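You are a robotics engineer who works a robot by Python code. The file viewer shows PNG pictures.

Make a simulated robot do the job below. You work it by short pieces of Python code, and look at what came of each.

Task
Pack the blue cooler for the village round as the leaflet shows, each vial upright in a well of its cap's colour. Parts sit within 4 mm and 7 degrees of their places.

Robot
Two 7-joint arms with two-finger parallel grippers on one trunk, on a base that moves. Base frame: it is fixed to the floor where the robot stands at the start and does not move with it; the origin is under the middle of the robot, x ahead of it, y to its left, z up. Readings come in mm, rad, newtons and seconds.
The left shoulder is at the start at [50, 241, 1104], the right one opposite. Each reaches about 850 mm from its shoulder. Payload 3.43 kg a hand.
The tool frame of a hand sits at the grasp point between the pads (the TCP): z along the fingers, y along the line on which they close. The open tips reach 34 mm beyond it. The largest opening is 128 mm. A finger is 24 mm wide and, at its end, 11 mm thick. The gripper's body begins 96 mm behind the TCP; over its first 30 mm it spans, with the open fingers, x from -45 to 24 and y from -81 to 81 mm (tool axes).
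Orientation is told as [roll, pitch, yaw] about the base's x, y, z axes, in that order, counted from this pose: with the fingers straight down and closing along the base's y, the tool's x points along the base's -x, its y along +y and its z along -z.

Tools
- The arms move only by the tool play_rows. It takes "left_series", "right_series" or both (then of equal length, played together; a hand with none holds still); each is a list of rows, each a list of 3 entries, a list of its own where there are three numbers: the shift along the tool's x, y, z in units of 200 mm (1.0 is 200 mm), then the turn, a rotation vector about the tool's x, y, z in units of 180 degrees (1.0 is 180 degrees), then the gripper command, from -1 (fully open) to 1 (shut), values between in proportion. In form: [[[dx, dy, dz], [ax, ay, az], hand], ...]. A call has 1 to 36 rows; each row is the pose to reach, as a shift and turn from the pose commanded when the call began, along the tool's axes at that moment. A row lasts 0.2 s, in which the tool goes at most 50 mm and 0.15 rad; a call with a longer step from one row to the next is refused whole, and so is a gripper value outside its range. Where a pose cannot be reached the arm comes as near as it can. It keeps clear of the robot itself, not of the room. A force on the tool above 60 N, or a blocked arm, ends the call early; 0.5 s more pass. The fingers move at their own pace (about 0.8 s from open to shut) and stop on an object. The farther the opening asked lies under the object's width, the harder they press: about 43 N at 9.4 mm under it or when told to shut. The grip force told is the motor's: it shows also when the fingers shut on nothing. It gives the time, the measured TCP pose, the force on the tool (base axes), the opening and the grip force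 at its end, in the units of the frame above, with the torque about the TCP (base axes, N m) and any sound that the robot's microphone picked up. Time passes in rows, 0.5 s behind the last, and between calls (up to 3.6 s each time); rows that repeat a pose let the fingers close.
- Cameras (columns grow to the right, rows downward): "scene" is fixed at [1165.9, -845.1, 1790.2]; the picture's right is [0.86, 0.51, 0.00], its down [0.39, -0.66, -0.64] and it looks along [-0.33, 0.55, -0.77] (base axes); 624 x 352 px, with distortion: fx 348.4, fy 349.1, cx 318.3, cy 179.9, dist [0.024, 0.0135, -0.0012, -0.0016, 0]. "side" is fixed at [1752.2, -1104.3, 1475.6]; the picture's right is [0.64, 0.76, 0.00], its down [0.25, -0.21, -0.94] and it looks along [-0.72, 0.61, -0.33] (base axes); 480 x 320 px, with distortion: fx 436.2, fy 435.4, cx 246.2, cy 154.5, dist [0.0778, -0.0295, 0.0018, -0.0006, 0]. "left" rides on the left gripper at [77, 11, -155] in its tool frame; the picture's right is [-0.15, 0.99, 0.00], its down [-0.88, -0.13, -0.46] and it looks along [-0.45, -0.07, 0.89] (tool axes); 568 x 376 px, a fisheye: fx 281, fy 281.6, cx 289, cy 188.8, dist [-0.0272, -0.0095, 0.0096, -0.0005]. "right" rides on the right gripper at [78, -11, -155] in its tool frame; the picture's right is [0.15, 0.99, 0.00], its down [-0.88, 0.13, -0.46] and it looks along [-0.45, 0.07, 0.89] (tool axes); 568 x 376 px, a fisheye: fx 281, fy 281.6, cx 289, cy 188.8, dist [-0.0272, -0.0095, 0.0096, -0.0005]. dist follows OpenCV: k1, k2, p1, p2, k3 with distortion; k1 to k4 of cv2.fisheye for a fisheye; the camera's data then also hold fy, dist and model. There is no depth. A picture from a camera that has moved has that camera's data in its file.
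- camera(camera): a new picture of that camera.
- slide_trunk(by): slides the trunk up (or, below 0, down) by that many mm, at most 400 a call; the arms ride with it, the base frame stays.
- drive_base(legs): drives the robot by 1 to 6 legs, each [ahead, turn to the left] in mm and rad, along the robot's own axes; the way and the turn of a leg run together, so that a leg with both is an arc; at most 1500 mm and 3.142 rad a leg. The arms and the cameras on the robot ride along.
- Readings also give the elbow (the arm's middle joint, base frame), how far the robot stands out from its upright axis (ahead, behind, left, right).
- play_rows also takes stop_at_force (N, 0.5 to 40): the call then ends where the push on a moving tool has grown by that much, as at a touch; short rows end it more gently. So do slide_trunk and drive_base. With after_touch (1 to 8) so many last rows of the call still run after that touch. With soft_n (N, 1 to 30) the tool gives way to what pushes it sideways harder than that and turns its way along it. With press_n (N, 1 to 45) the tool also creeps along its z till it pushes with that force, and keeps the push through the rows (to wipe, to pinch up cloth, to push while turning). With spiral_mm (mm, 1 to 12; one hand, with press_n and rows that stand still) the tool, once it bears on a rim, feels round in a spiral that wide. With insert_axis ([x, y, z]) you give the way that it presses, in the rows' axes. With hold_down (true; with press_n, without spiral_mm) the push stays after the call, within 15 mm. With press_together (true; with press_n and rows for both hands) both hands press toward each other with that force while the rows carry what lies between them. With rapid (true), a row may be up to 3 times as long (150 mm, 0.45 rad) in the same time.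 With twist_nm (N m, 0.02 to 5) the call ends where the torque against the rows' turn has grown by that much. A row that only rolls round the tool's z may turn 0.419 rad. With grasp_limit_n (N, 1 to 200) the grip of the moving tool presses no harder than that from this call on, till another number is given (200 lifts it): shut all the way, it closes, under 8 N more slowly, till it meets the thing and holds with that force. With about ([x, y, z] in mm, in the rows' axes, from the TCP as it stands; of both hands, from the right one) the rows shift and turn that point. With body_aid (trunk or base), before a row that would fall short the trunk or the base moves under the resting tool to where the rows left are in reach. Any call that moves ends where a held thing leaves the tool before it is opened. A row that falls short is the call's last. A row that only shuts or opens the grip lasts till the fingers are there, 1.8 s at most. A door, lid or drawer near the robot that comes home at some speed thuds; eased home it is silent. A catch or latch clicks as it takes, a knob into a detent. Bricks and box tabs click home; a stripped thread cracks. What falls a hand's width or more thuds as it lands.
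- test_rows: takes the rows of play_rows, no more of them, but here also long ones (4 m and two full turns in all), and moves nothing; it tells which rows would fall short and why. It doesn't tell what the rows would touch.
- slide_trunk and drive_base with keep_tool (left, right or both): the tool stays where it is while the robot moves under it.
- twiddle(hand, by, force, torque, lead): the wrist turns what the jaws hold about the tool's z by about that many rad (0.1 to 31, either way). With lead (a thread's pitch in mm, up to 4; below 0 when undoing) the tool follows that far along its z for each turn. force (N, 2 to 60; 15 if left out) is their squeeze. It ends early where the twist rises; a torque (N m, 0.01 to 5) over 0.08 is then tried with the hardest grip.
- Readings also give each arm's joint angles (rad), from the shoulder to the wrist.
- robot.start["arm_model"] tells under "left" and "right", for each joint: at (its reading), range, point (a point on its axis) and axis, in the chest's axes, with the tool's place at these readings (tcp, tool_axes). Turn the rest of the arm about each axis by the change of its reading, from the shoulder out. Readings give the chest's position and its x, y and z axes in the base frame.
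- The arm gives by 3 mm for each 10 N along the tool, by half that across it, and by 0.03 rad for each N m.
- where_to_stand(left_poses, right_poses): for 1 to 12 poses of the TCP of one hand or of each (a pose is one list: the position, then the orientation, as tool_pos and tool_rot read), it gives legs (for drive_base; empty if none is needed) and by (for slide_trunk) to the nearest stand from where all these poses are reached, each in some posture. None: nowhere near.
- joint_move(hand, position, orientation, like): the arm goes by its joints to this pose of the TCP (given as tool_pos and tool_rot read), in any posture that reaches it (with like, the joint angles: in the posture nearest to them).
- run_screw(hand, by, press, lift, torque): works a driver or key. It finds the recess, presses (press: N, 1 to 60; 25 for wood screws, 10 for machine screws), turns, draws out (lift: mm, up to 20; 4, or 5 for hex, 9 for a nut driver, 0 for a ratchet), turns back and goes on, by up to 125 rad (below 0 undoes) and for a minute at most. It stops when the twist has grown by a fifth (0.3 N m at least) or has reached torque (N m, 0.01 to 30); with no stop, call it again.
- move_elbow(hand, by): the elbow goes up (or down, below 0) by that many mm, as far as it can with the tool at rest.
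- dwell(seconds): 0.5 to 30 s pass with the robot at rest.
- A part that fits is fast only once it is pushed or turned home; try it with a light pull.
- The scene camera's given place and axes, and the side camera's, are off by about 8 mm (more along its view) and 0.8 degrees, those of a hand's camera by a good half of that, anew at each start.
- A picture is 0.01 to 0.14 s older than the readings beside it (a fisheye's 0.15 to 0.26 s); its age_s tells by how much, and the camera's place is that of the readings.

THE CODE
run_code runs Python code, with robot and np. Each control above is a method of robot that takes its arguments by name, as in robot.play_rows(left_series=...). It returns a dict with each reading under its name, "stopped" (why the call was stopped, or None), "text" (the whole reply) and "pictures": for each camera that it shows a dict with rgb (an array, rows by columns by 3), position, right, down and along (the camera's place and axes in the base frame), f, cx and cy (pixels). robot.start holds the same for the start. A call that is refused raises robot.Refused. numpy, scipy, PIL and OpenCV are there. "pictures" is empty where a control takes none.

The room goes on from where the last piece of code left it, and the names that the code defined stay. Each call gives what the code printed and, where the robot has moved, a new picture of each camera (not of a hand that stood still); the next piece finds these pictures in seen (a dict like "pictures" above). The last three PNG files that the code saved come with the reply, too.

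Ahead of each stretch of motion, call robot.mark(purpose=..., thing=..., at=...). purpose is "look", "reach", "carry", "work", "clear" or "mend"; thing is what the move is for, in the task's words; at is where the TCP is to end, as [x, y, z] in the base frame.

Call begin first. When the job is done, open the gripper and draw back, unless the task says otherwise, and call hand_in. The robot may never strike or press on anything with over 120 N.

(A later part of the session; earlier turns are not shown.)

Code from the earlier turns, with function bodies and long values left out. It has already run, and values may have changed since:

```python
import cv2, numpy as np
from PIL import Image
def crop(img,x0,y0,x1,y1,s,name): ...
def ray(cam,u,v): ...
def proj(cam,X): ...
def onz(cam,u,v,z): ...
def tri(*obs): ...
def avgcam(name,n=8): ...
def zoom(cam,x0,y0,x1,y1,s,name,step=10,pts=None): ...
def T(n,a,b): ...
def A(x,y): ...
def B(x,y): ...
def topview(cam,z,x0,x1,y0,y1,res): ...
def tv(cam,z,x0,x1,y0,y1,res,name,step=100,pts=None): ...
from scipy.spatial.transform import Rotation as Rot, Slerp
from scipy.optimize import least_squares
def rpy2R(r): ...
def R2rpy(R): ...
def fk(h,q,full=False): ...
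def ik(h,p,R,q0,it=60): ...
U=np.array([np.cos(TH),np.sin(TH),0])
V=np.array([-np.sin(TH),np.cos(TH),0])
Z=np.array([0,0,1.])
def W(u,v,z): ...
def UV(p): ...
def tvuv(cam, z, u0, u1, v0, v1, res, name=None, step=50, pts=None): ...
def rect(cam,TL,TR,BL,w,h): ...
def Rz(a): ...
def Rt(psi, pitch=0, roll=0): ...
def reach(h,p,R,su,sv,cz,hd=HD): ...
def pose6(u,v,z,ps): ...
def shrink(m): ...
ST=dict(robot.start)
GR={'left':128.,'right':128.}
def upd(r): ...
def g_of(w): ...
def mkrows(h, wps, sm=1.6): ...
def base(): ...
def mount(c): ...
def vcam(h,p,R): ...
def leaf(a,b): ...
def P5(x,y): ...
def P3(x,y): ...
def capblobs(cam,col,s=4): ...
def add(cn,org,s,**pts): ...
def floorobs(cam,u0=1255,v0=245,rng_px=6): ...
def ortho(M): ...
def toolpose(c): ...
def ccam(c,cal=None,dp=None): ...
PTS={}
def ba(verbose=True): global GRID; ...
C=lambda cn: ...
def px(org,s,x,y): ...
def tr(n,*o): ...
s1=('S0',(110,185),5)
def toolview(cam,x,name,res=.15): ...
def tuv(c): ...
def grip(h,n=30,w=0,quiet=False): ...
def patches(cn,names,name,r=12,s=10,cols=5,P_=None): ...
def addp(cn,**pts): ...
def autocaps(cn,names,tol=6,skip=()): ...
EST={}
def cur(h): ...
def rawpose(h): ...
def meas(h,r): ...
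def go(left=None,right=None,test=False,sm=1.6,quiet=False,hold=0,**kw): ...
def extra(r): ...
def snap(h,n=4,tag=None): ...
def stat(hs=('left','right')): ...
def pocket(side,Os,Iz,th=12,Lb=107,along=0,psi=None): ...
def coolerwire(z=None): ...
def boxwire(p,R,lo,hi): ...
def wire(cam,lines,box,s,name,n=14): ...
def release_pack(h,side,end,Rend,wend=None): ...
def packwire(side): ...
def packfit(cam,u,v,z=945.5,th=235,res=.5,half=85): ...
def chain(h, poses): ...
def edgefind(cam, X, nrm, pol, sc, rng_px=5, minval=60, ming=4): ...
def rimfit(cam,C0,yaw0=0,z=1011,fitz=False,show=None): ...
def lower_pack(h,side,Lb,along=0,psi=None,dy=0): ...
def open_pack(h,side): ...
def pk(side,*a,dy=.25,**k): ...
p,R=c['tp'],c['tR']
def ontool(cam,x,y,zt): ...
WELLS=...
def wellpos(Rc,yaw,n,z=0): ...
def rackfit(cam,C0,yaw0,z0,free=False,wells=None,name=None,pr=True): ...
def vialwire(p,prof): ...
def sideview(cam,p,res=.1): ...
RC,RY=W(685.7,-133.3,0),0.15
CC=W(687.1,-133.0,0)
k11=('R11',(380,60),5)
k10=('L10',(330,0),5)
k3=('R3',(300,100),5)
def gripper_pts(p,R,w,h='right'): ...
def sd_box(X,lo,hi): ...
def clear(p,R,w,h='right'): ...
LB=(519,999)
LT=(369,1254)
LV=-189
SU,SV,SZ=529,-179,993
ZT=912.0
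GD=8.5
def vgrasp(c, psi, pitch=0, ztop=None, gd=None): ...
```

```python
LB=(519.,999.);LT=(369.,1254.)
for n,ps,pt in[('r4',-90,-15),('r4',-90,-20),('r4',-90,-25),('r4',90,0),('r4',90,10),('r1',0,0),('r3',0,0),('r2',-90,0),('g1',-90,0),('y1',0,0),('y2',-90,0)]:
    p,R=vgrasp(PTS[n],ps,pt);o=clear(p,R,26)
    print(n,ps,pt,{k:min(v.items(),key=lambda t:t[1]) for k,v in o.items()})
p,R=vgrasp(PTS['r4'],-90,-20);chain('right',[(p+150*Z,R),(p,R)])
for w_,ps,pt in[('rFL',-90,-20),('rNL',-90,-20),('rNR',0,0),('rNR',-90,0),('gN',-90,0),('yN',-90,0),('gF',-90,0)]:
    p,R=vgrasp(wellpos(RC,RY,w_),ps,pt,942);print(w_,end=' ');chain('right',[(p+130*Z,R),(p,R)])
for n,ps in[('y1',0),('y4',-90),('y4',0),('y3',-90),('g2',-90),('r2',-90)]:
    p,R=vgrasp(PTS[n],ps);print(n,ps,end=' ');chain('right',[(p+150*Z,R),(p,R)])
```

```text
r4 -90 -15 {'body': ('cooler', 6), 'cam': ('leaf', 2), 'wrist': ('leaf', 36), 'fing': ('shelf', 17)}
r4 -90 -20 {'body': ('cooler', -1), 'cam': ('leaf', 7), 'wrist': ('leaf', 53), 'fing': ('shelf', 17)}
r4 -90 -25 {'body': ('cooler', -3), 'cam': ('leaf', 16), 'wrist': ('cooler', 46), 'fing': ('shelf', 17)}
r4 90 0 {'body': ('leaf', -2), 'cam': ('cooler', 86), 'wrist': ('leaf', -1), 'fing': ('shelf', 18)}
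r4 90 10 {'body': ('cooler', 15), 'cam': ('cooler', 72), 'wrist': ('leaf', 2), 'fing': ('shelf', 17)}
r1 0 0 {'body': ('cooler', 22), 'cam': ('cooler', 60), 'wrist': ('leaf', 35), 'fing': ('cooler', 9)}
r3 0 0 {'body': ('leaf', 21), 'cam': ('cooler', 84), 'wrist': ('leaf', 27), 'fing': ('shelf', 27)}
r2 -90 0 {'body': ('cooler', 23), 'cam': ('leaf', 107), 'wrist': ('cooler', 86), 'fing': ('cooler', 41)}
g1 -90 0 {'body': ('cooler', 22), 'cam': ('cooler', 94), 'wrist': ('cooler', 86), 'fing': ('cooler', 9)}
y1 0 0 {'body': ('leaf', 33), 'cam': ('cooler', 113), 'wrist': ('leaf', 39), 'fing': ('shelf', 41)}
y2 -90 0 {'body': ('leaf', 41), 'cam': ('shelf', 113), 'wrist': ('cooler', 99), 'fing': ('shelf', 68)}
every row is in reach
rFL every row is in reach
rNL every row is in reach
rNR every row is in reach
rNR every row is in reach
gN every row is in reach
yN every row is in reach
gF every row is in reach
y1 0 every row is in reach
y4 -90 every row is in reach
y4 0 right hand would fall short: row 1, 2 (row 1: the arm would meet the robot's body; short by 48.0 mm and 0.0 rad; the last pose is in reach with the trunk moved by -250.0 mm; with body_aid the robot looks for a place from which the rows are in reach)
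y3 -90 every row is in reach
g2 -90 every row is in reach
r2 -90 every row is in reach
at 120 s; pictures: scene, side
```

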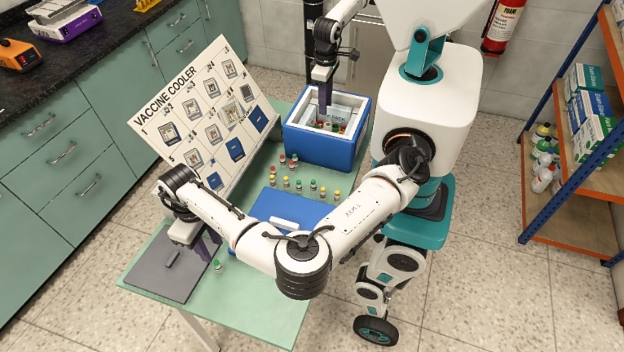

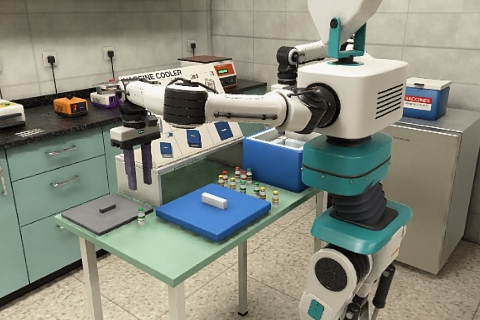

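```python
res_=[]
for ps in range(-300,31,10):
    for pt in range(-35,36,5):
        p,R=vgrasp(PTS['r4'],ps,pt);o=clear(p,R,26)
        m={k:min(v.values()) for k,v in o.items()};res_.append((min(m['body'],m['cam'],m['wrist']),m['fing'],ps,pt,m))
res_.sort(key=lambda t:-min(t[0],t[1]+8))
for t in res_[:22]:print(t)
```

```text
(23, 10, -250, 35, {'body': 23, 'cam': 108, 'wrist': 71, 'fing': 10})
(23, 10, -70, -35, {'body': 23, 'cam': 42, 'wrist': 83, 'fing': 10})
(18, 9, -250, 20, {'body': 21, 'cam': 102, 'wrist': 18, 'fing': 9})
(21, 9, -250, 25, {'body': 21, 'cam': 103, 'wrist': 36, 'fing': 9})
(22, 9, -250, 30, {'body': 22, 'cam': 105, 'wrist': 53, 'fing': 9})
(22, 9, -70, -30, {'body': 22, 'cam': 29, 'wrist': 72, 'fing': 9})
(20, 9, -70, -25, {'body': 21, 'cam': 20, 'wrist': 55, 'fing': 9})
(27, 7, -240, 25, {'body': 30, 'cam': 118, 'wrist': 27, 'fing': 7})
(32, 7, -240, 30, {'body': 32, 'cam': 123, 'wrist': 44, 'fing': 7})
(35, 7, -240, 35, {'body': 35, 'cam': 129, 'wrist': 62, 'fing': 7})
(15, 9, -70, -20, {'body': 21, 'cam': 15, 'wrist': 38, 'fing': 9})
(35, 7, -60, -35, {'body': 35, 'cam': 39, 'wrist': 81, 'fing': 7})
(28, 7, -60, -30, {'body': 33, 'cam': 28, 'wrist': 64, 'fing': 7})
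(23, 7, -60, -25, {'body': 30, 'cam': 23, 'wrist': 46, 'fing': 7})
(19, 7, -60, -20, {'body': 28, 'cam': 19, 'wrist': 30, 'fing': 7})
(35, 5, -230, 35, {'body': 35, 'cam': 110, 'wrist': 52, 'fing': 5})
(13, 7, -60, -15, {'body': 26, 'cam': 16, 'wrist': 13, 'fing': 7})
(35, 5, -50, -35, {'body': 35, 'cam': 36, 'wrist': 71, 'fing': 5})
(18, 4, -230, 25, {'body': 34, 'cam': 102, 'wrist': 18, 'fing': 4})
(34, 4, -230, 30, {'body': 34, 'cam': 106, 'wrist': 35, 'fing': 4})
(12, 10, -70, -15, {'body': 21, 'cam': 12, 'wrist': 21, 'fing': 10})
(28, 4, -50, -30, {'body': 34, 'cam': 28, 'wrist': 54, 'fing': 4})
at 120 s; pictures: none, as the robot has not moved
```

```python
def capscore(cam,col):
    im=cam['rgb'].astype(np.float32);r,g,b=im[...,0],im[...,1],im[...,2]
    return {'r':r-(g+b)/2,'y':(r+g)/2-b+.5*((r+g)/2),'g':g-(r+b)/2+.3*g,'o':r-b}[col]
def capfit(cam,guess,col,z=None,r0=7.65,name=None,pr=True):
    z=ZT if z is None else z;sc=capscore(cam,col);g=guess*np.array([1,1,0])+z*Z
    # coarse: best disc within 7 mm
    res=.5;uv_=UV(g);a=tvuv(dict(cam,rgb=sc),z,uv_[0]-20,uv_[0]+20,uv_[1]-20,uv_[1]+20,res)
    yy,xx=np.mgrid[-22:23,-22:23]*res;rr=np.hypot(xx,yy);k=(rr<r0)/(rr<r0).sum()-((rr>r0)&(rr<r0+2.5))/((rr>r0)&(rr<r0+2.5)).sum()
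    m=cv2.filter2D(a,-1,k.astype(np.float32))[26:55,26:55];j=np.unravel_index(m.argmax(),m.shape)
    g=W(uv_[0]-20+(26+j[0])*res,uv_[1]-20+(26+j[1])*res,z)
    an=np.linspace(0,2*np.pi,48,endpoint=False);N=np.stack([np.cos(an),np.sin(an),0*an],1);x=np.array([0,0,r0])
    for it in range(3):
        X=g+x[0]*U+x[1]*V+N*x[2]
        q,n,ok=edgefind(cam,X,N,-1,sc,2,-1,6)
        s=least_squares(lambda x:np.r_[((proj(cam,g+x[0]*U+x[1]*V+N*x[2])-q)*n).sum(1)[ok]/.3,(x[2]-r0)/.3],x,loss='soft_l1');x=s.x
    c_=g+x[0]*U+x[1]*V
    if pr:print('cap',UV(c_),'r %.2f n %d med %.2f'%(x[2],ok.sum(),np.median(np.abs(s.fun))*.3),'off guess',UV(c_-guess)[:2])
    if name:
        u_=UV(c_);tvuv(cam,z,u_[0]-35,u_[0]+35,u_[1]-35,u_[1]+35,.14,name,10,[UV(c_+n_*x[2]) for n_ in N[::3]])
    return c_
for k,n in[('R7','y3'),('R7','g3'),('R6','r1'),('R6','r3'),('R14','r4'),('R12','r4'),('L17','g4')]:
    print(k,n,end=' ');capfit(C(k),PTS[n],n[0])
capfit(C('R14'),PTS['o'],'o',899.5);capfit(C('R12'),PTS['o'],'o',899.5)
def pathcheck(h,wp,sm=1.6):
    rows,_=mkrows(h,wp,sm);p0,R0_=cur(h);best={}
    for i,r in enumerate(rows):
        o=clear(p0+R0_@np.array(r[0])*200,R0_@Rot.from_rotvec(np.array(r[1])*np.pi).as_matrix(),(1-r[2])*64,h)
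        for k,v in o.items():
            for kk,d in v.items():
                if d<best.get(k,(1e9,))[0]:best[k]=(d,kk,i)
    print('clear',best)
pg,Rg=vgrasp(PTS['r1'],0)
wp=[(W(582,-303,1066),Rt(0),26,40),(pg+38*Z-2*V,Rg,26,30)]
pathcheck('right',wp);r=go(right=wp,test=True)
```

```text
R7 y3 cap [ 755.3 -384.5  912. ] r 7.66 n 48 med 0.02 off guess [0.3 0.6]
R7 g3 cap [ 716.  -366.2  912. ] r 6.96 n 48 med 0.23 off guess [0.5 0.4]
R6 r1 cap [ 576.7 -296.5  912. ] r 7.56 n 48 med 0.20 off guess [0.6 0.1]
R6 r3 cap [ 568.9 -355.3  912. ] r 7.91 n 48 med 0.24 off guess [1.  0.4]
R14 r4 cap [ 486.5 -148.1  912. ] r 7.98 n 48 med 0.33 off guess [1. 1.]
R12 r4 cap [ 486.9 -149.2  912. ] r 7.62 n 48 med 0.02 off guess [ 1.4 -0.2]
L17 g4 cap [ 565.3 -719.9  912. ] r 6.95 n 48 med 0.24 off guess [-0.7 -0.3]
cap [523.1 -75.5 899.5] r 8.00 n 48 med 0.01 off guess [-0.6 -0.6]
cap [524.1 -75.4 899.5] r 8.09 n 48 med 0.01 off guess [ 0.4 -0.6]
clear {'body': (47, 'leaf', 9), 'cam': (99, 'cooler', 9), 'wrist': (54, 'leaf', 9), 'fing': (11, 'cooler', 8)}
test rows 10 every row is in reach
at 120 s; pictures: scene, side
```

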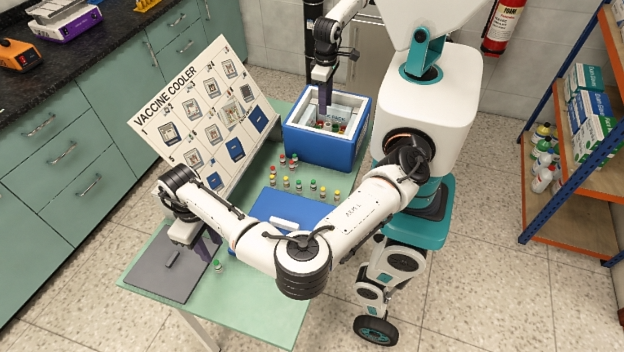

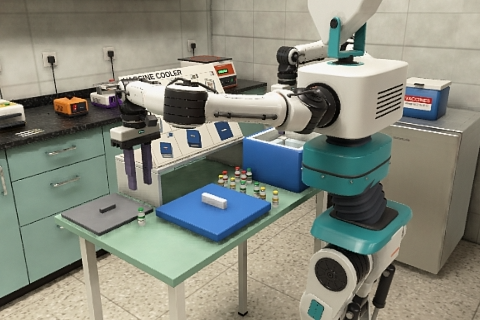

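```python
robot.mark(purpose='reach',thing='red vial',at=list(map(float,pg)))
go(right=wp)
c=ccam(snap('right',4));v1=capfit(c,PTS['r1'],'r',name='a.png')
```

```text
right err [-0.8 -0.1  0. ] [ 0.11 -0.23 -0.31]
rows 10 stopped None
right uvz [ 575.7 -298.6  975.5] rpy [-0.1  0.1 -0.2] w 26.3 gf 0.0 F [0.5 0.2 0. ] M [-0.01 -0.01 -0.02] q [ 1.7   0.13 -1.78  1.47 -1.42  1.4  -1.83] elb [ 671.  -18. 1259.]
cap [ 576.8 -296.9  912. ] r 7.38 n 48 med 0.11 off guess [ 0.7 -0.4]
at 122 s; pictures: scene, right, side, a.png
```

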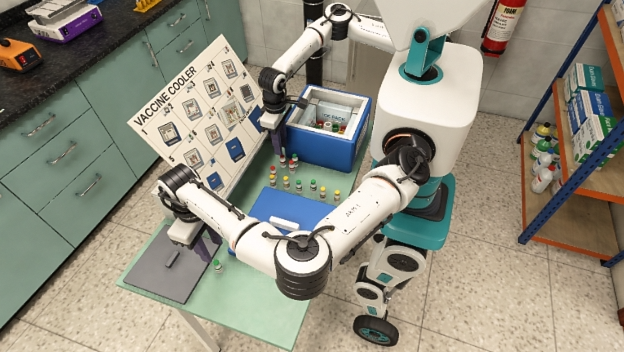

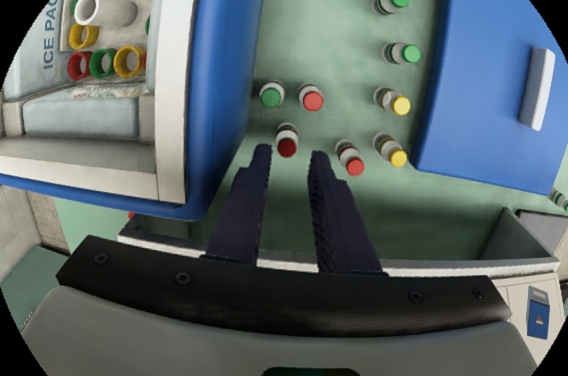

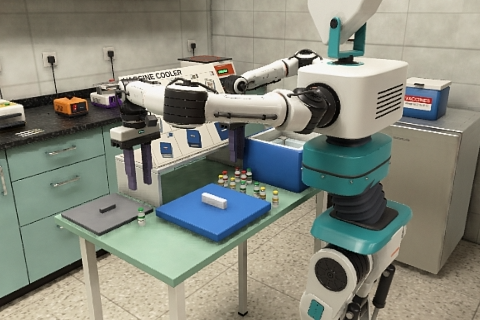

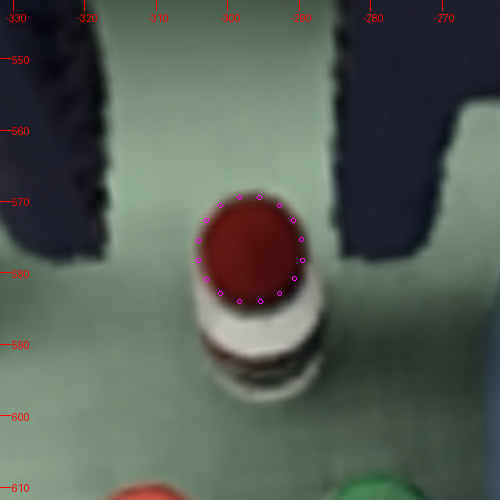

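```python
def capscore2(cam,col):
    im=cam['rgb'].astype(np.float32);r,g,b=im[...,0],im[...,1],im[...,2];s=r+g+b+40
    return 400*{'r':(r-(g+b)/2)/s,'y':(np.minimum(r,g)-b)/s,'g':(g-(r+b)/2)/s,'o':(r-b)/s}[col]
def capfit2(cam,guess,col,z=None,r0=7.65,hc=6,name=None,pr=True,axis=Z,skip_sides=False):
    # silhouette of the cap: far half at its top, near half at its lower edge
    z=ZT if z is None else z;sc=capscore2(cam,col);g=guess*np.array([1,1,0])+z*Z
    d=cam['position']-g;d[2]=0;d/=np.linalg.norm(d)
    an=np.linspace(0,2*np.pi,48,endpoint=False);N=np.stack([np.cos(an),np.sin(an),0*an],1);dz=np.where(N@d>0,-hc,0)[:,None]*Z
    x=np.array([0,0,r0]);model=lambda x:g+x[0]*U+x[1]*V+N*x[2]+dz
    for it in range(4):
        q,n,ok=edgefind(cam,model(x),N,-1,sc,6 if it==0 else 2.5,-1,4)
        s=least_squares(lambda x:np.r_[((proj(cam,model(x))-q)*n).sum(1)[ok]/.3,(x[2]-r0)/.3],x,loss='soft_l1');x=s.x
    c_=g+x[0]*U+x[1]*V
    if pr:print('cap2',UV(c_),'r %.2f n %d med %.2f'%(x[2],ok.sum(),np.median(np.abs(s.fun))*.3),'off guess',UV(c_-guess)[:2])
    if name:
        q=proj(cam,c_)[0].astype(int);zoom(cam,q[0]-40,q[1]-50,q[0]+40,q[1]+30,7,name,10,proj(cam,model(x)[::3]))
    return c_
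v1=capfit2(c,v1,'r')
for k,n in[('R7','y3'),('R7','g3'),('R6','r1'),('R6','r3'),('R14','r4'),('R12','r4'),('L17','g4')]:
    print(k,n,end=' ');capfit2(C(k),PTS[n],n[0])
HELD={}
def take(h,cv,psi,pitch=0,col='r',ztop=None,gd=None,r0=7.65,hc=6,force=12,w=26):
    ztop=ZT if ztop is None else ztop
    pg,Rg=vgrasp(cv,psi,pitch,ztop,gd);p0,_=cur(h)
    go(**{h:[(pg+14*Z,Rg,w,16),(pg,Rg,w,10)]},sm=1.2)
    grip(h,force)
    c=ccam(snap(h,4));c2=capfit2(c,cv,col,ztop,r0,hc,name='a.png')
    p,R=c['tp'],c['tR'];b=R.T@(c2*np.array([1,1,0])+857.5*Z-p);t=R.T@(c2-p)
    print('in hand: top',t.round(1),'bottom',b.round(1))
    HELD[h]=dict(b=b,t=t,R=R,psi=psi,col=col,c=c);return HELD[h]
H=take('right',v1,0)
```

```text
cap2 [ 576.2 -296.7  912. ] r 6.58 n 48 med 0.24 off guess [-0.5  0.2]
R7 y3 cap2 [ 754.9 -385.7  912. ] r 7.97 n 48 med 0.23 off guess [-0.1 -0.5]
R7 g3 cap2 [ 715.4 -366.5  912. ] r 7.19 n 48 med 0.22 off guess [-0.1  0.1]
R6 r1 cap2 [ 575.5 -296.3  912. ] r 6.44 n 48 med 0.05 off guess [-0.6  0.2]
R6 r3 cap2 [ 566.8 -355.7  912. ] r 7.01 n 48 med 0.01 off guess [-1.1  0. ]
R14 r4 cap2 [ 486.1 -150.3  912. ] r 7.25 n 48 med 0.20 off guess [ 0.6 -1.2]
R12 r4 cap2 [ 486.7 -150.3  912. ] r 7.57 n 48 med 0.03 off guess [ 1.2 -1.2]
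L17 g4 cap2 [ 564.8 -719.5  912. ] r 6.96 n 48 med 0.04 off guess [-1.2  0.1]
right err [-1.1  1.7  0.7] [ 0.11 -0.23 -0.31]
rows 5 stopped None
right uvz [ 575.7 -295.8  937.8] rpy [-0.1  0.1 -0.2] w 26.3 gf 0.1 F [-0.4 -0.2 -0.7] M [-0.04 -0.    0.01] q [ 1.64  0.12 -1.82  1.46 -1.47  1.34 -1.83] elb [ 672.  -18. 1240.]
right uvz [ 575.7 -295.8  937.8] rpy [-0.1  0.1 -0.2] w 14.7 gf 11.1 F [-0.   0.5  0.2] M [0.01 0.01 0.02] q [ 1.64  0.12 -1.82  1.46 -1.47  1.34 -1.83] elb [ 672.  -18. 1240.]
cap2 [ 576.2 -296.3  912. ] r 6.38 n 48 med 0.25 off guess [-0.1  0.4]
in hand: top [ 0.4  0.5 25.9] bottom [ 0.3  0.6 80.4]
at 125 s; pictures: scene, right, side, a.png
```

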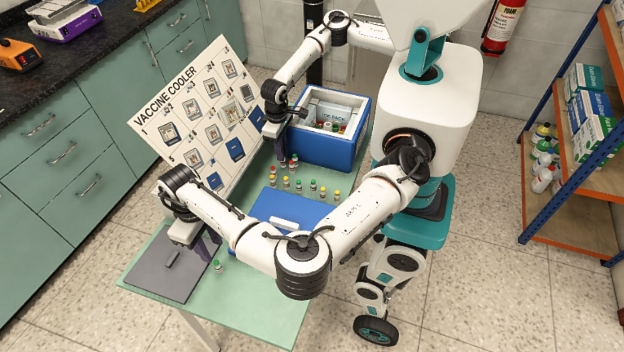

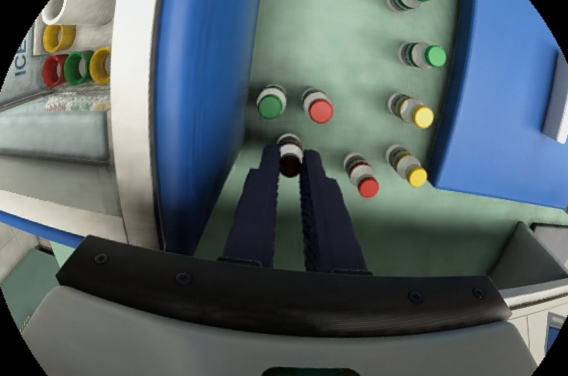

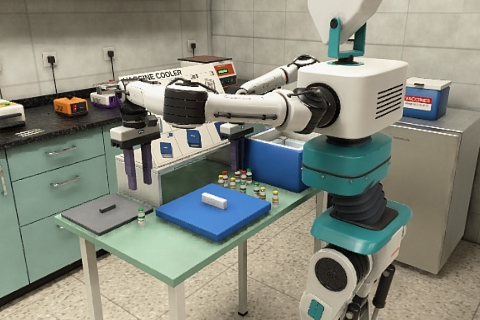

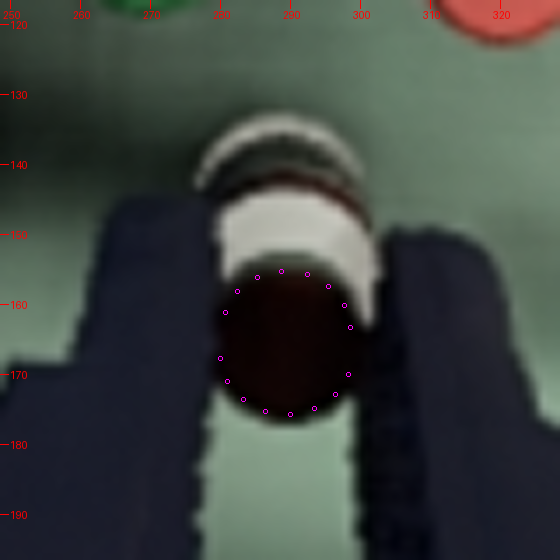

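```python
WF=887.5;RIMZ=905.5
def vplace(h,wpos,psi,zb):
    H=HELD[h];R=Rz(np.radians(psi-H['psi']))@H['R'];return wpos*np.array([1,1,0])+zb*Z-R@H['b'],R
def outward(well,psi):
    # outward direction along the closing axis, if a pack is next to that finger
    a,b=WELLS[well];y=Rt(psi)[:,1];w=a*U+b*V
    return y*np.sign(y@w) if abs(y@w)>1.2 else 0*y
def bring(h,well,psi,lift=None,via=None,test=False):
    H=HELD[h];p0,R0_=cur(h);wp_=wellpos(RC,RY,well);n=outward(well,psi)
    ph,Rh=vplace(h,wp_-1.5*n,psi,940);pt,_=vplace(h,wp_-6*n,psi,1030)
    lift=(p0+np.array([0,0,1.])*(1030-857.5)+(0 if lift is None else lift))
    Rl=Rot.from_rotvec(0*Z).as_matrix()@R0_
    wp=[(p0+25*Z,R0_,None,22),(lift,Rl,None,44)]+(via or [])+[(pt,Rh,None,44),(ph,Rh,None,30)]
    pathcheck(h,wp);r=go(**{h:wp},test=True)
    if test or 'every row' not in r['text']:return None
    robot.mark(purpose='carry',thing={'r':'red','g':'green','y':'yellow'}[well[0]]+' vial to its well',at=list(map(float,vplace(h,wp_,psi,WF)[0])))
    go(**{h:wp});return look_well(h,well)
def look_well(h,well):
    H=HELD[h];c=ccam(snap(h,5));rimfit(c,CC)
    Rc,Ry=rackfit(c,RC,RY,RIMZ,wells=[w for w in WELLS if w not in FILLED])
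    wp_=wellpos(Rc,Ry,well);H['target']=wp_;H['hc']=c
    p,R=c['tp'],c['tR'];bb=p+R@H['b'];tt=p+R@H['t']
    ring=lambda cen,r:[cen+r*np.array([np.cos(a),np.sin(a),0]) for a in np.linspace(0,2*np.pi,20,endpoint=False)]
    pts=ring(bb,10)+ring(tt,7.5)+[q for w in WELLS for q in ring(wellpos(Rc,Ry,w,RIMZ),12)]
    q=proj(c,(wellpos(Rc,Ry,well,RIMZ)+bb)/2)[0].astype(int);zoom(c,q[0]-65,q[1]-60,q[0]+65,q[1]+60,7,'a.png',10,proj(c,pts))
    print('well',UV(wp_)[:2],'vial bottom',UV(bb));return wp_
FILLED=[]
bring('right','rFR',0,lift=-4*V)
```

```text
clear {'body': (28, 'cooler', 0), 'cam': (67, 'cooler', 0), 'wrist': (37, 'leaf', 0), 'fing': (-26, 'cooler', 14)}
test rows 15 every row is in reach
right err [ 1.1 -0.9  0. ] [ 0.06 -0.11 -0.15]
rows 15 stopped None
right uvz [ 639.2  -88.4 1020.4] rpy [-0.1  0.2 -0.2] w 14.6 gf 11.6 F [0.1 0.4 0.2] M [-0.01 -0.06  0.03] q [ 1.82  0.85 -1.75  2.07 -1.42  1.51 -1.95] elb [ 769.  180. 1275.]
rim: centre [ 687. -133.] yaw 0.29 dz 0.4 bloom -0.2 n 124 med 0.20
rack: centre [ 685.9 -133.7] yaw 0.06 dz 0.0 pitch 31.00 ro 14.9 ri 10.4 n 295 med 0.27
well [639.4 -87.3] vial bottom [639.7 -88.9 940. ]
at 128 s; pictures: scene, right, side, a.png
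```

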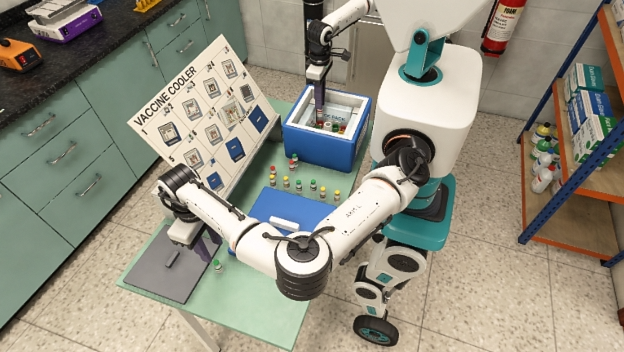

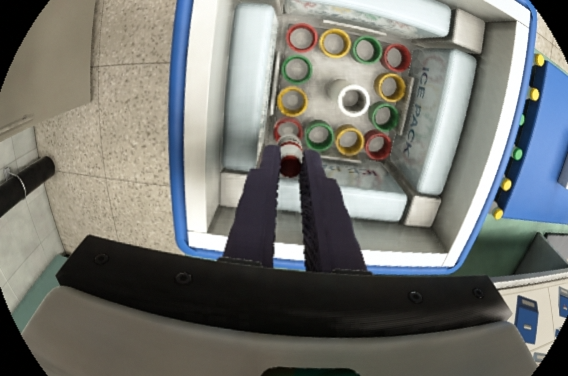

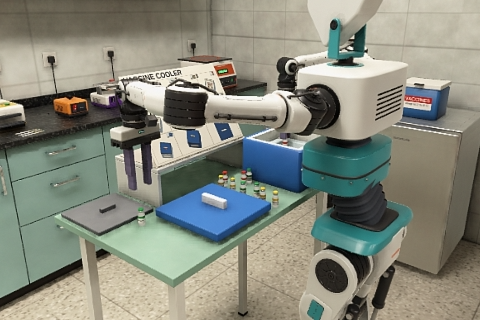

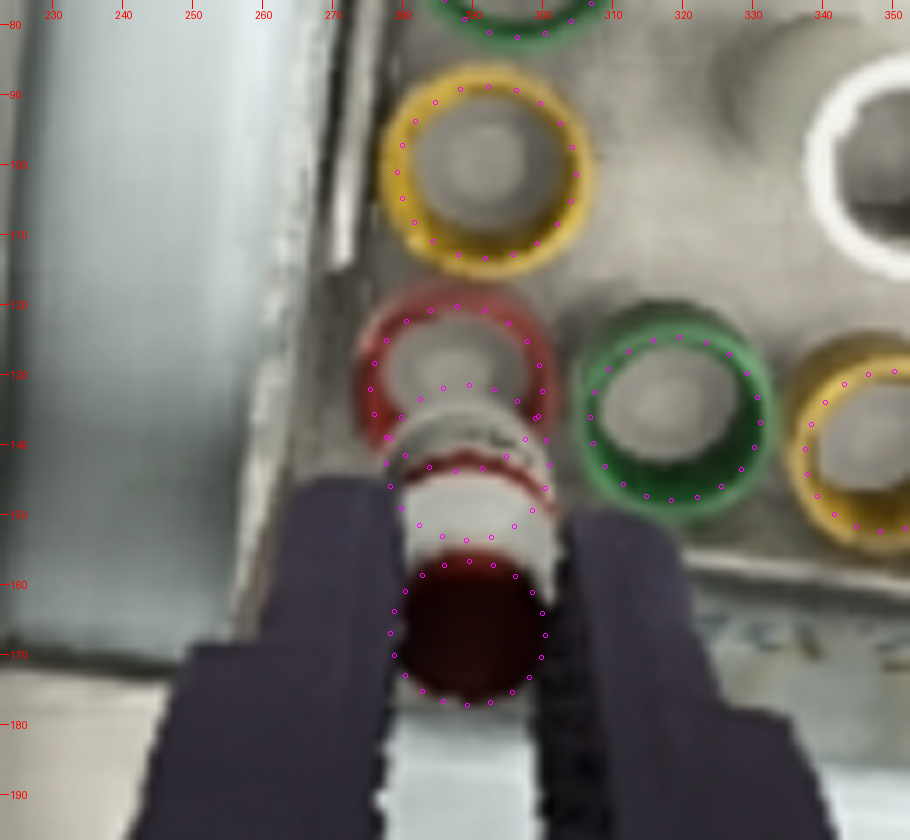

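```python
def seat(h,well,psi,zend=None,guard=3.2):
    H=HELD[h];t=H['target'];zend=WF-1.5 if zend is None else zend
    P_=lambda z:vplace(h,t,psi,z)
    r=go(**{h:[(*P_(930),None,10),(*P_(909),None,9),(*P_(zend+5),None,5),(*P_(zend),None,2)]},stop_at_force=guard,hold=2,sm=1.2)
    c=ccam(snap(h,4));p,R=c['tp'],c['tR'];bb=p+R@H['b'];tt=p+R@H['t'];print('vial bottom',UV(bb))
    Rc,Ry=rackfit(c,RC,RY,RIMZ,wells=[w for w in WELLS if w not in FILLED+[well]])
    ring=lambda cen,r:[cen+r*np.array([np.cos(a),np.sin(a),0]) for a in np.linspace(0,2*np.pi,20,endpoint=False)]
    q=proj(c,tt-20*Z)[0].astype(int);zoom(c,q[0]-65,q[1]-60,q[0]+65,q[1]+60,7,'a.png',10,proj(c,ring(tt,7.5)+ring(wellpos(Rc,Ry,well,RIMZ),12)))
    return r
r=seat('right','rFR',0)
```

```text
right err [-2.1  0.4  2.5] [ 0.06 -0.11 -0.15]
rows 13 stopped stopped in row 11 (right hand): the force on the tool changed by as much as was asked; the commanded pose now lies on the row's line, as far along as the tool got
  > stopped in row 11 (right hand): the force on the tool changed by as much as was asked; the commanded pose now lies on the row's line, as far along as the tool got
right uvz [636.8 -86.4 968.9] rpy [-0.1  0.2 -0.3] w 14.6 gf 11.3 F [-0.2 -0.1  0.4] M [-0.04 -0.04 -0.03] q [ 1.72  0.85 -1.8   2.07 -1.54  1.42 -1.94] elb [ 762.  180. 1249.]
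vial bottom [637.4 -86.8 888.6]
rack: centre [ 684.4 -133. ] yaw 0.22 dz 0.0 pitch 31.00 ro 15.0 ri 10.5 n 273 med 0.28
at 132 s; pictures: scene, right, side, a.png
```

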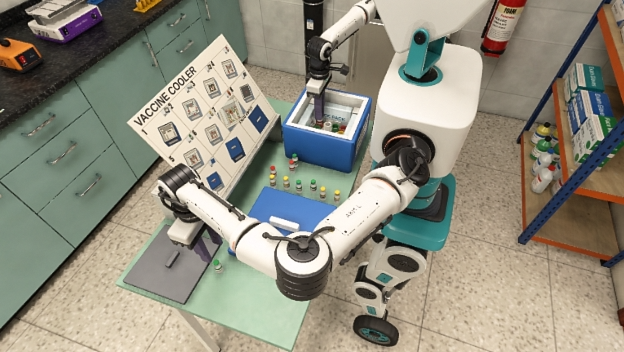

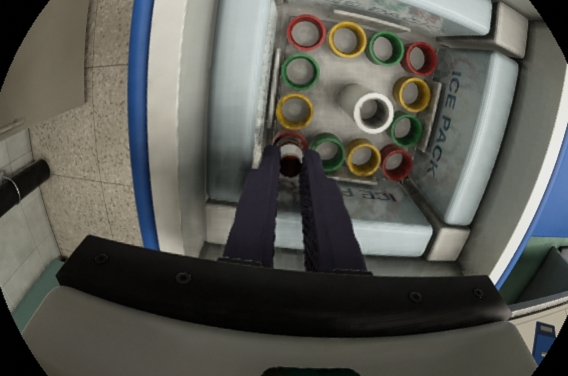

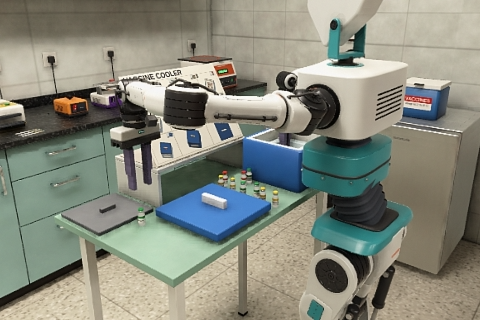

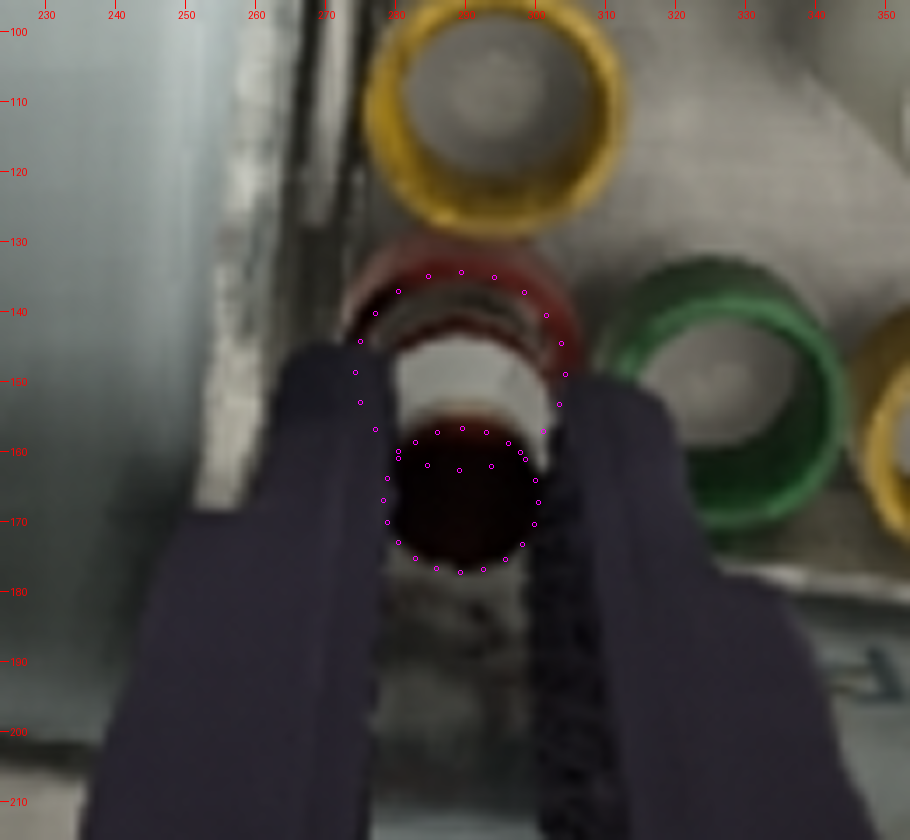

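```python
WF=888.3
def letgo(h,well,psi,wopen=21.5):
    H=HELD[h];p,R=cur(h);pt,Rt_=vplace(h,H['target'],psi,0);pt[2]=p[2]
    if np.linalg.norm(pt-p)<3.5:
        p=(p+pt)/2;R=Rot.from_matrix([R,Rt_]).mean().as_matrix();EST[h]=(p,R)
    n=outward(well,psi) if well in WELLS else 0*Z
    robot.mark(purpose='clear',thing='vial in its well' if well in WELLS else well,at=list(map(float,p+95*Z)))
    r=upd(robot.play_rows(**{h+'_series':[[[0,0,0],[0,0,0],g_of(wopen)] if not n.any() else [list(map(float,R.T@(-.5*n)/200)),[0,0,0],g_of(wopen)],[list(map(float,R.T@(-1.5*n)/200)),[0,0,0],g_of(wopen)]]}));GR[h]=wopen
    p=p-1.5*n;EST[h]=(p,R);stat([h]);extra(r);FILLED.append(well)
    return p,R,n
def to_next(h,p,R,n,name,psi,pitch=0,side=0*Z,w=26,ztop=None,gd=None,zc=1068,mid=None):
    pg,Rg=vgrasp(PTS[name],psi,pitch,ztop,gd)
    up=p-4*n;up[2]=zc;top=pg+side;top[2]=zc
    wp=[(p+16*Z,R,None,12),(p+48*Z-n,R,None,30),(up,R,w,44)]+(mid or [])+[(top,Rg,w,44),(pg+38*Z+side/3,Rg,w,32)]
    pathcheck2(h,wp);r=go(**{h:wp},test=True)
    if 'every row' not in r['text']:return None
    robot.mark(purpose='reach',thing={'r':'red vial','g':'green vial','y':'yellow vial','o':'orange indicator'}[name[0]],at=list(map(float,pg)))
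    go(**{h:wp});c=ccam(snap(h,4))
    zt=ZT if ztop is None else ztop
    v=capfit(c,PTS[name],name[0],zt);v2=capfit2(c,v,name[0],zt,name='b.png');return v2
def pathcheck2(h,wp,sm=1.6):
    rows,_=mkrows(h,wp,sm);p0,R0_=cur(h);best={}
    for i,r in enumerate(rows):
        p=p0+R0_@np.array(r[0])*200;o=clear(p,R0_@Rot.from_rotvec(np.array(r[1])*np.pi).as_matrix(),(1-r[2])*64,h)
        inside=np.abs(UV(p-CC)[:2]).max()<68
        for k,v in o.items():
            for kk,d in v.items():
                if inside and k=='fing' and kk=='cooler':continue
                if d<best.get(k,(1e9,))[0]:best[k]=(d,kk,i)
    print('clear',best);return min(v[0] for v in best.values())
pathcheck=pathcheck2
p,R,n=letgo('right','rFR',0)
v=to_next('right',p,R,n,'r3',0)
```

```text
right uvz [637.9 -88.1 968.9] rpy [-0.1  0.2 -0.2] w 21.8 gf 0.0 F [ 0.   0.6 -0.4] M [0.01 0.01 0.01] q [ 1.72  0.85 -1.8   2.07 -1.54  1.42 -1.94] elb [ 764.  178. 1250.]
clear {'body': (40, 'leaf', 14), 'cam': (95, 'cooler', 0), 'wrist': (47, 'leaf', 14), 'fing': (22, 'cooler', 6)}
test rows 15 every row is in reach
right err [ 2.  -0.5 -1.2] [0.06 0.46 0.21]
rows 15 stopped None
right uvz [ 568.9 -356.   974.9] rpy [-0.  -0.2  0.1] w 25.6 gf 0.0 F [-0.4  0.5  0.2] M [ 0.02  0.03 -0.02] q [ 1.67 -0.06 -1.74  1.26 -1.43  1.43 -1.85] elb [ 672.  -76. 1250.]
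cap [ 568.  -355.7  912. ] r 7.58 n 48 med 0.26 off guess [ 0.1 -0. ]
cap2 [ 567.2 -355.6  912. ] r 6.65 n 48 med 0.23 off guess [-0.8  0.1]
at 136 s; pictures: scene, right, side, b.png
```

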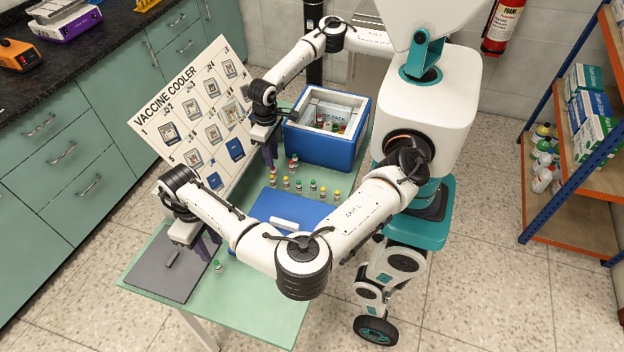

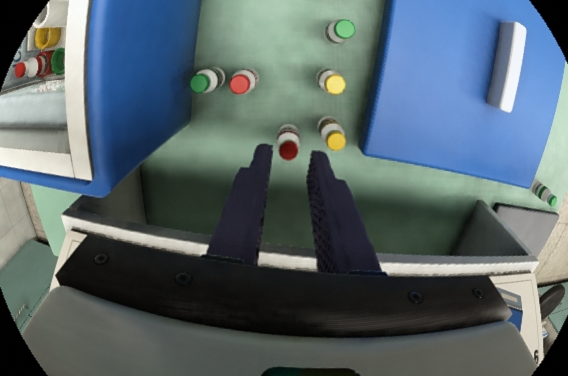

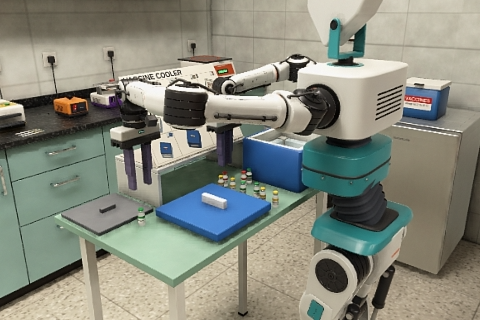

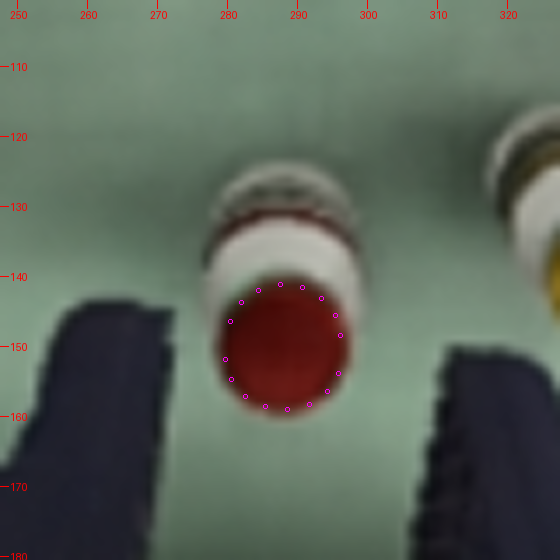

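```python
H=take('right',v,0);Image.open('a.png').save('c.png')
if 13<ST['right_grip_width']<17 and np.abs(H['b'][:2]).max()<2.5: bring('right','rNL',0,lift=25*U)
```

```text
right err [-0.7  0.1  0.8] [-0.17 -0.23  0.09]
rows 5 stopped None
right uvz [ 566.8 -355.6  937.9] rpy [0.1 0.1 0. ] w 25.6 gf 0.1 F [-0.2  0.  -0.6] M [-0.02 -0.03 -0.02] q [ 1.62 -0.07 -1.8   1.23 -1.44  1.37 -1.87] elb [ 671.  -80. 1231.]
right uvz [ 566.8 -355.6  937.9] rpy [0.1 0.1 0. ] w 14.6 gf 12.1 F [-0.1 -1.  -0.4] M [0.01 0.02 0.01] q [ 1.62 -0.07 -1.8   1.23 -1.44  1.37 -1.87] elb [ 673.  -79. 1232.]
cap2 [ 567.4 -356.3  912. ] r 6.57 n 48 med 0.25 off guess [ 0.2 -0.7]
in hand: top [ 0.5  0.7 25.9] bottom [ 0.4  0.6 80.4]
clear {'body': (23, 'leaf', 0), 'cam': (89, 'cooler', 0), 'wrist': (29, 'leaf', 0), 'fing': (26, 'shelf', 0)}
test rows 15 every row is in reach
right err [-0.  -0.2 -0.7] [-0.09 -0.11  0.05]
rows 15 stopped None
right uvz [ 731.8 -177.5 1020. ] rpy [0.1 0.2 0.1] w 14.6 gf 11.1 F [ 0.3  0.6 -0.1] M [-0.01  0.02  0.  ] q [ 1.81  0.61 -1.68  2.3  -1.4   1.46 -1.48] elb [ 720.  124. 1285.]
rim: centre [ 687.3 -133. ] yaw 0.12 dz 0.0 bloom -0.3 n 108 med 0.26
rack: centre [ 685.2 -133.1] yaw 0.14 dz 0.0 pitch 31.00 ro 14.2 ri 10.4 n 199 med 0.46
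well [ 731.8 -179.5] vial bottom [ 732.4 -178.3  939.7]
at 142 s; pictures: scene, right, side, c.png, a.png
```

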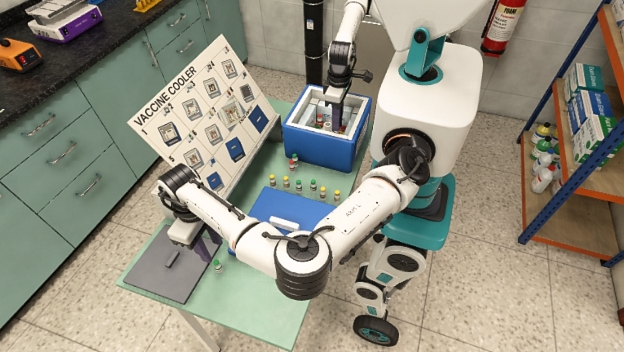

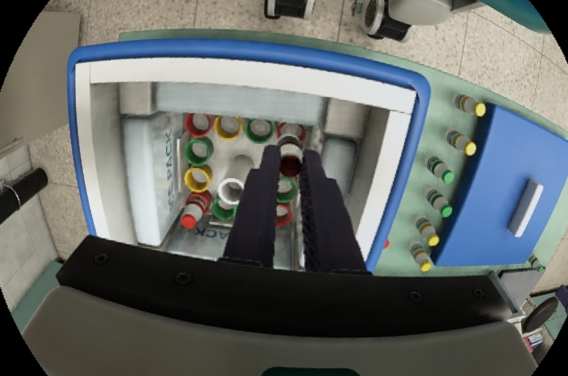

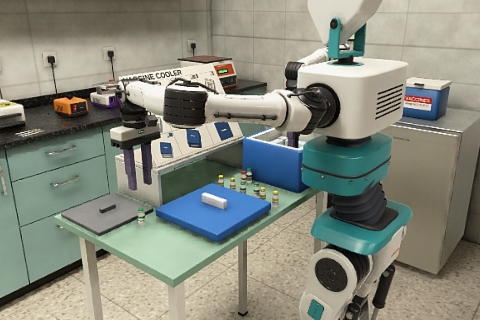

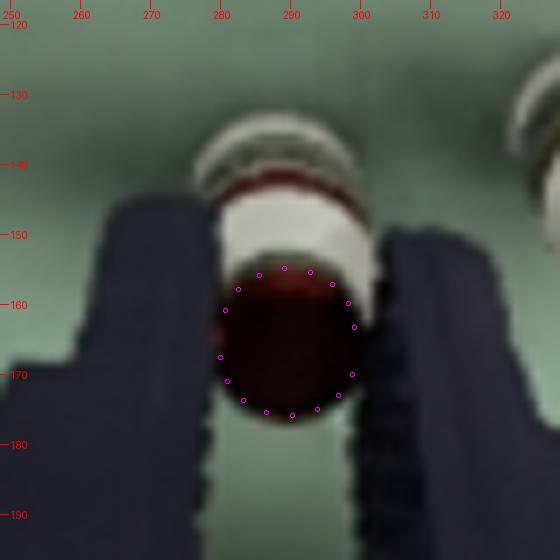

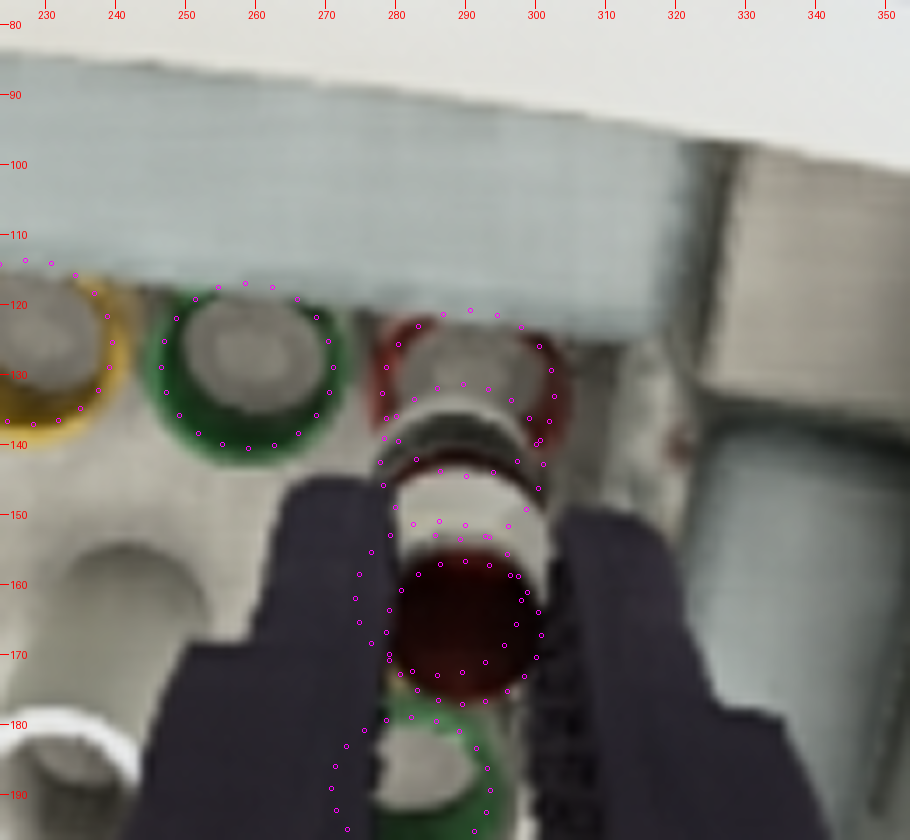

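```python
ROFF=W(-1.4,-.4,0)
def look_well(h,well):
    H=HELD[h];c=ccam(snap(h,5));Cf,yf=rimfit(c,CC)
    Rc,Ry=rackfit(c,Cf+ROFF,RY,RIMZ,wells=[w for w in WELLS if w not in FILLED])
    w1=wellpos(Rc,Ry,well);w2=wellpos(Cf+ROFF,yf-.12,well);print('by wells',UV(w1)[:2],'by rim',UV(w2)[:2])
    k=.5 if len(FILLED)<8 else .25
    wp_=k*w1+(1-k)*w2;H['target']=wp_;H['hc']=c;H['agree']=np.linalg.norm(w1-w2);sh=wp_-w2
    p,R=c['tp'],c['tR'];bb=p+R@H['b'];tt=p+R@H['t']
    ring=lambda cen,r:[cen+r*np.array([np.cos(a),np.sin(a),0]) for a in np.linspace(0,2*np.pi,20,endpoint=False)]
    pts=ring(bb,10)+ring(tt,7.5)+[q for w in WELLS if w not in FILLED for q in ring(wellpos(Cf+ROFF,yf-.12,w,RIMZ)+sh,13)]
    q=proj(c,(wp_+RIMZ*Z+bb)/2)[0].astype(int);zoom(c,q[0]-65,q[1]-60,q[0]+65,q[1]+60,7,'a.png',10,proj(c,pts))
    print('well',UV(wp_)[:2],'vial bottom',UV(bb));return wp_
look_well('right','rNL')
r=seat('right','rNL',0)
```

```text
rim: centre [ 687.3 -133. ] yaw 0.12 dz 0.0 bloom -0.3 n 108 med 0.26
rack: centre [ 685.2 -133.1] yaw 0.15 dz 0.0 pitch 31.00 ro 14.1 ri 10.4 n 205 med 0.47
by wells [ 731.8 -179.5] by rim [ 732.4 -179.9]
well [ 732.1 -179.7] vial bottom [ 732.4 -178.3  939.7]
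right err [-0.1 -0.   0.8] [-0.09 -0.11  0.05]
rows 13 stopped stopped in row 12 (right hand): the force on the tool changed by as much as was asked; the commanded pose now lies on the row's line, as far along as the tool got
  > stopped in row 12 (right hand): the force on the tool changed by as much as was asked; the commanded pose now lies on the row's line, as far along as the tool got
right uvz [ 731.5 -179.   968. ] rpy [0.2 0.2 0.1] w 14.6 gf 12.0 F [-0.5  0.5  0.3] M [0.02 0.03 0.  ] q [ 1.7   0.59 -1.77  2.31 -1.57  1.4  -1.45] elb [ 714.  116. 1254.]
vial bottom [ 732.2 -179.8  887.6]
rack: centre [ 685.5 -133.1] yaw 0.59 dz 0.0 pitch 31.00 ro 14.5 ri 10.8 n 160 med 0.47
at 146 s; pictures: scene, right, side, a.png
```

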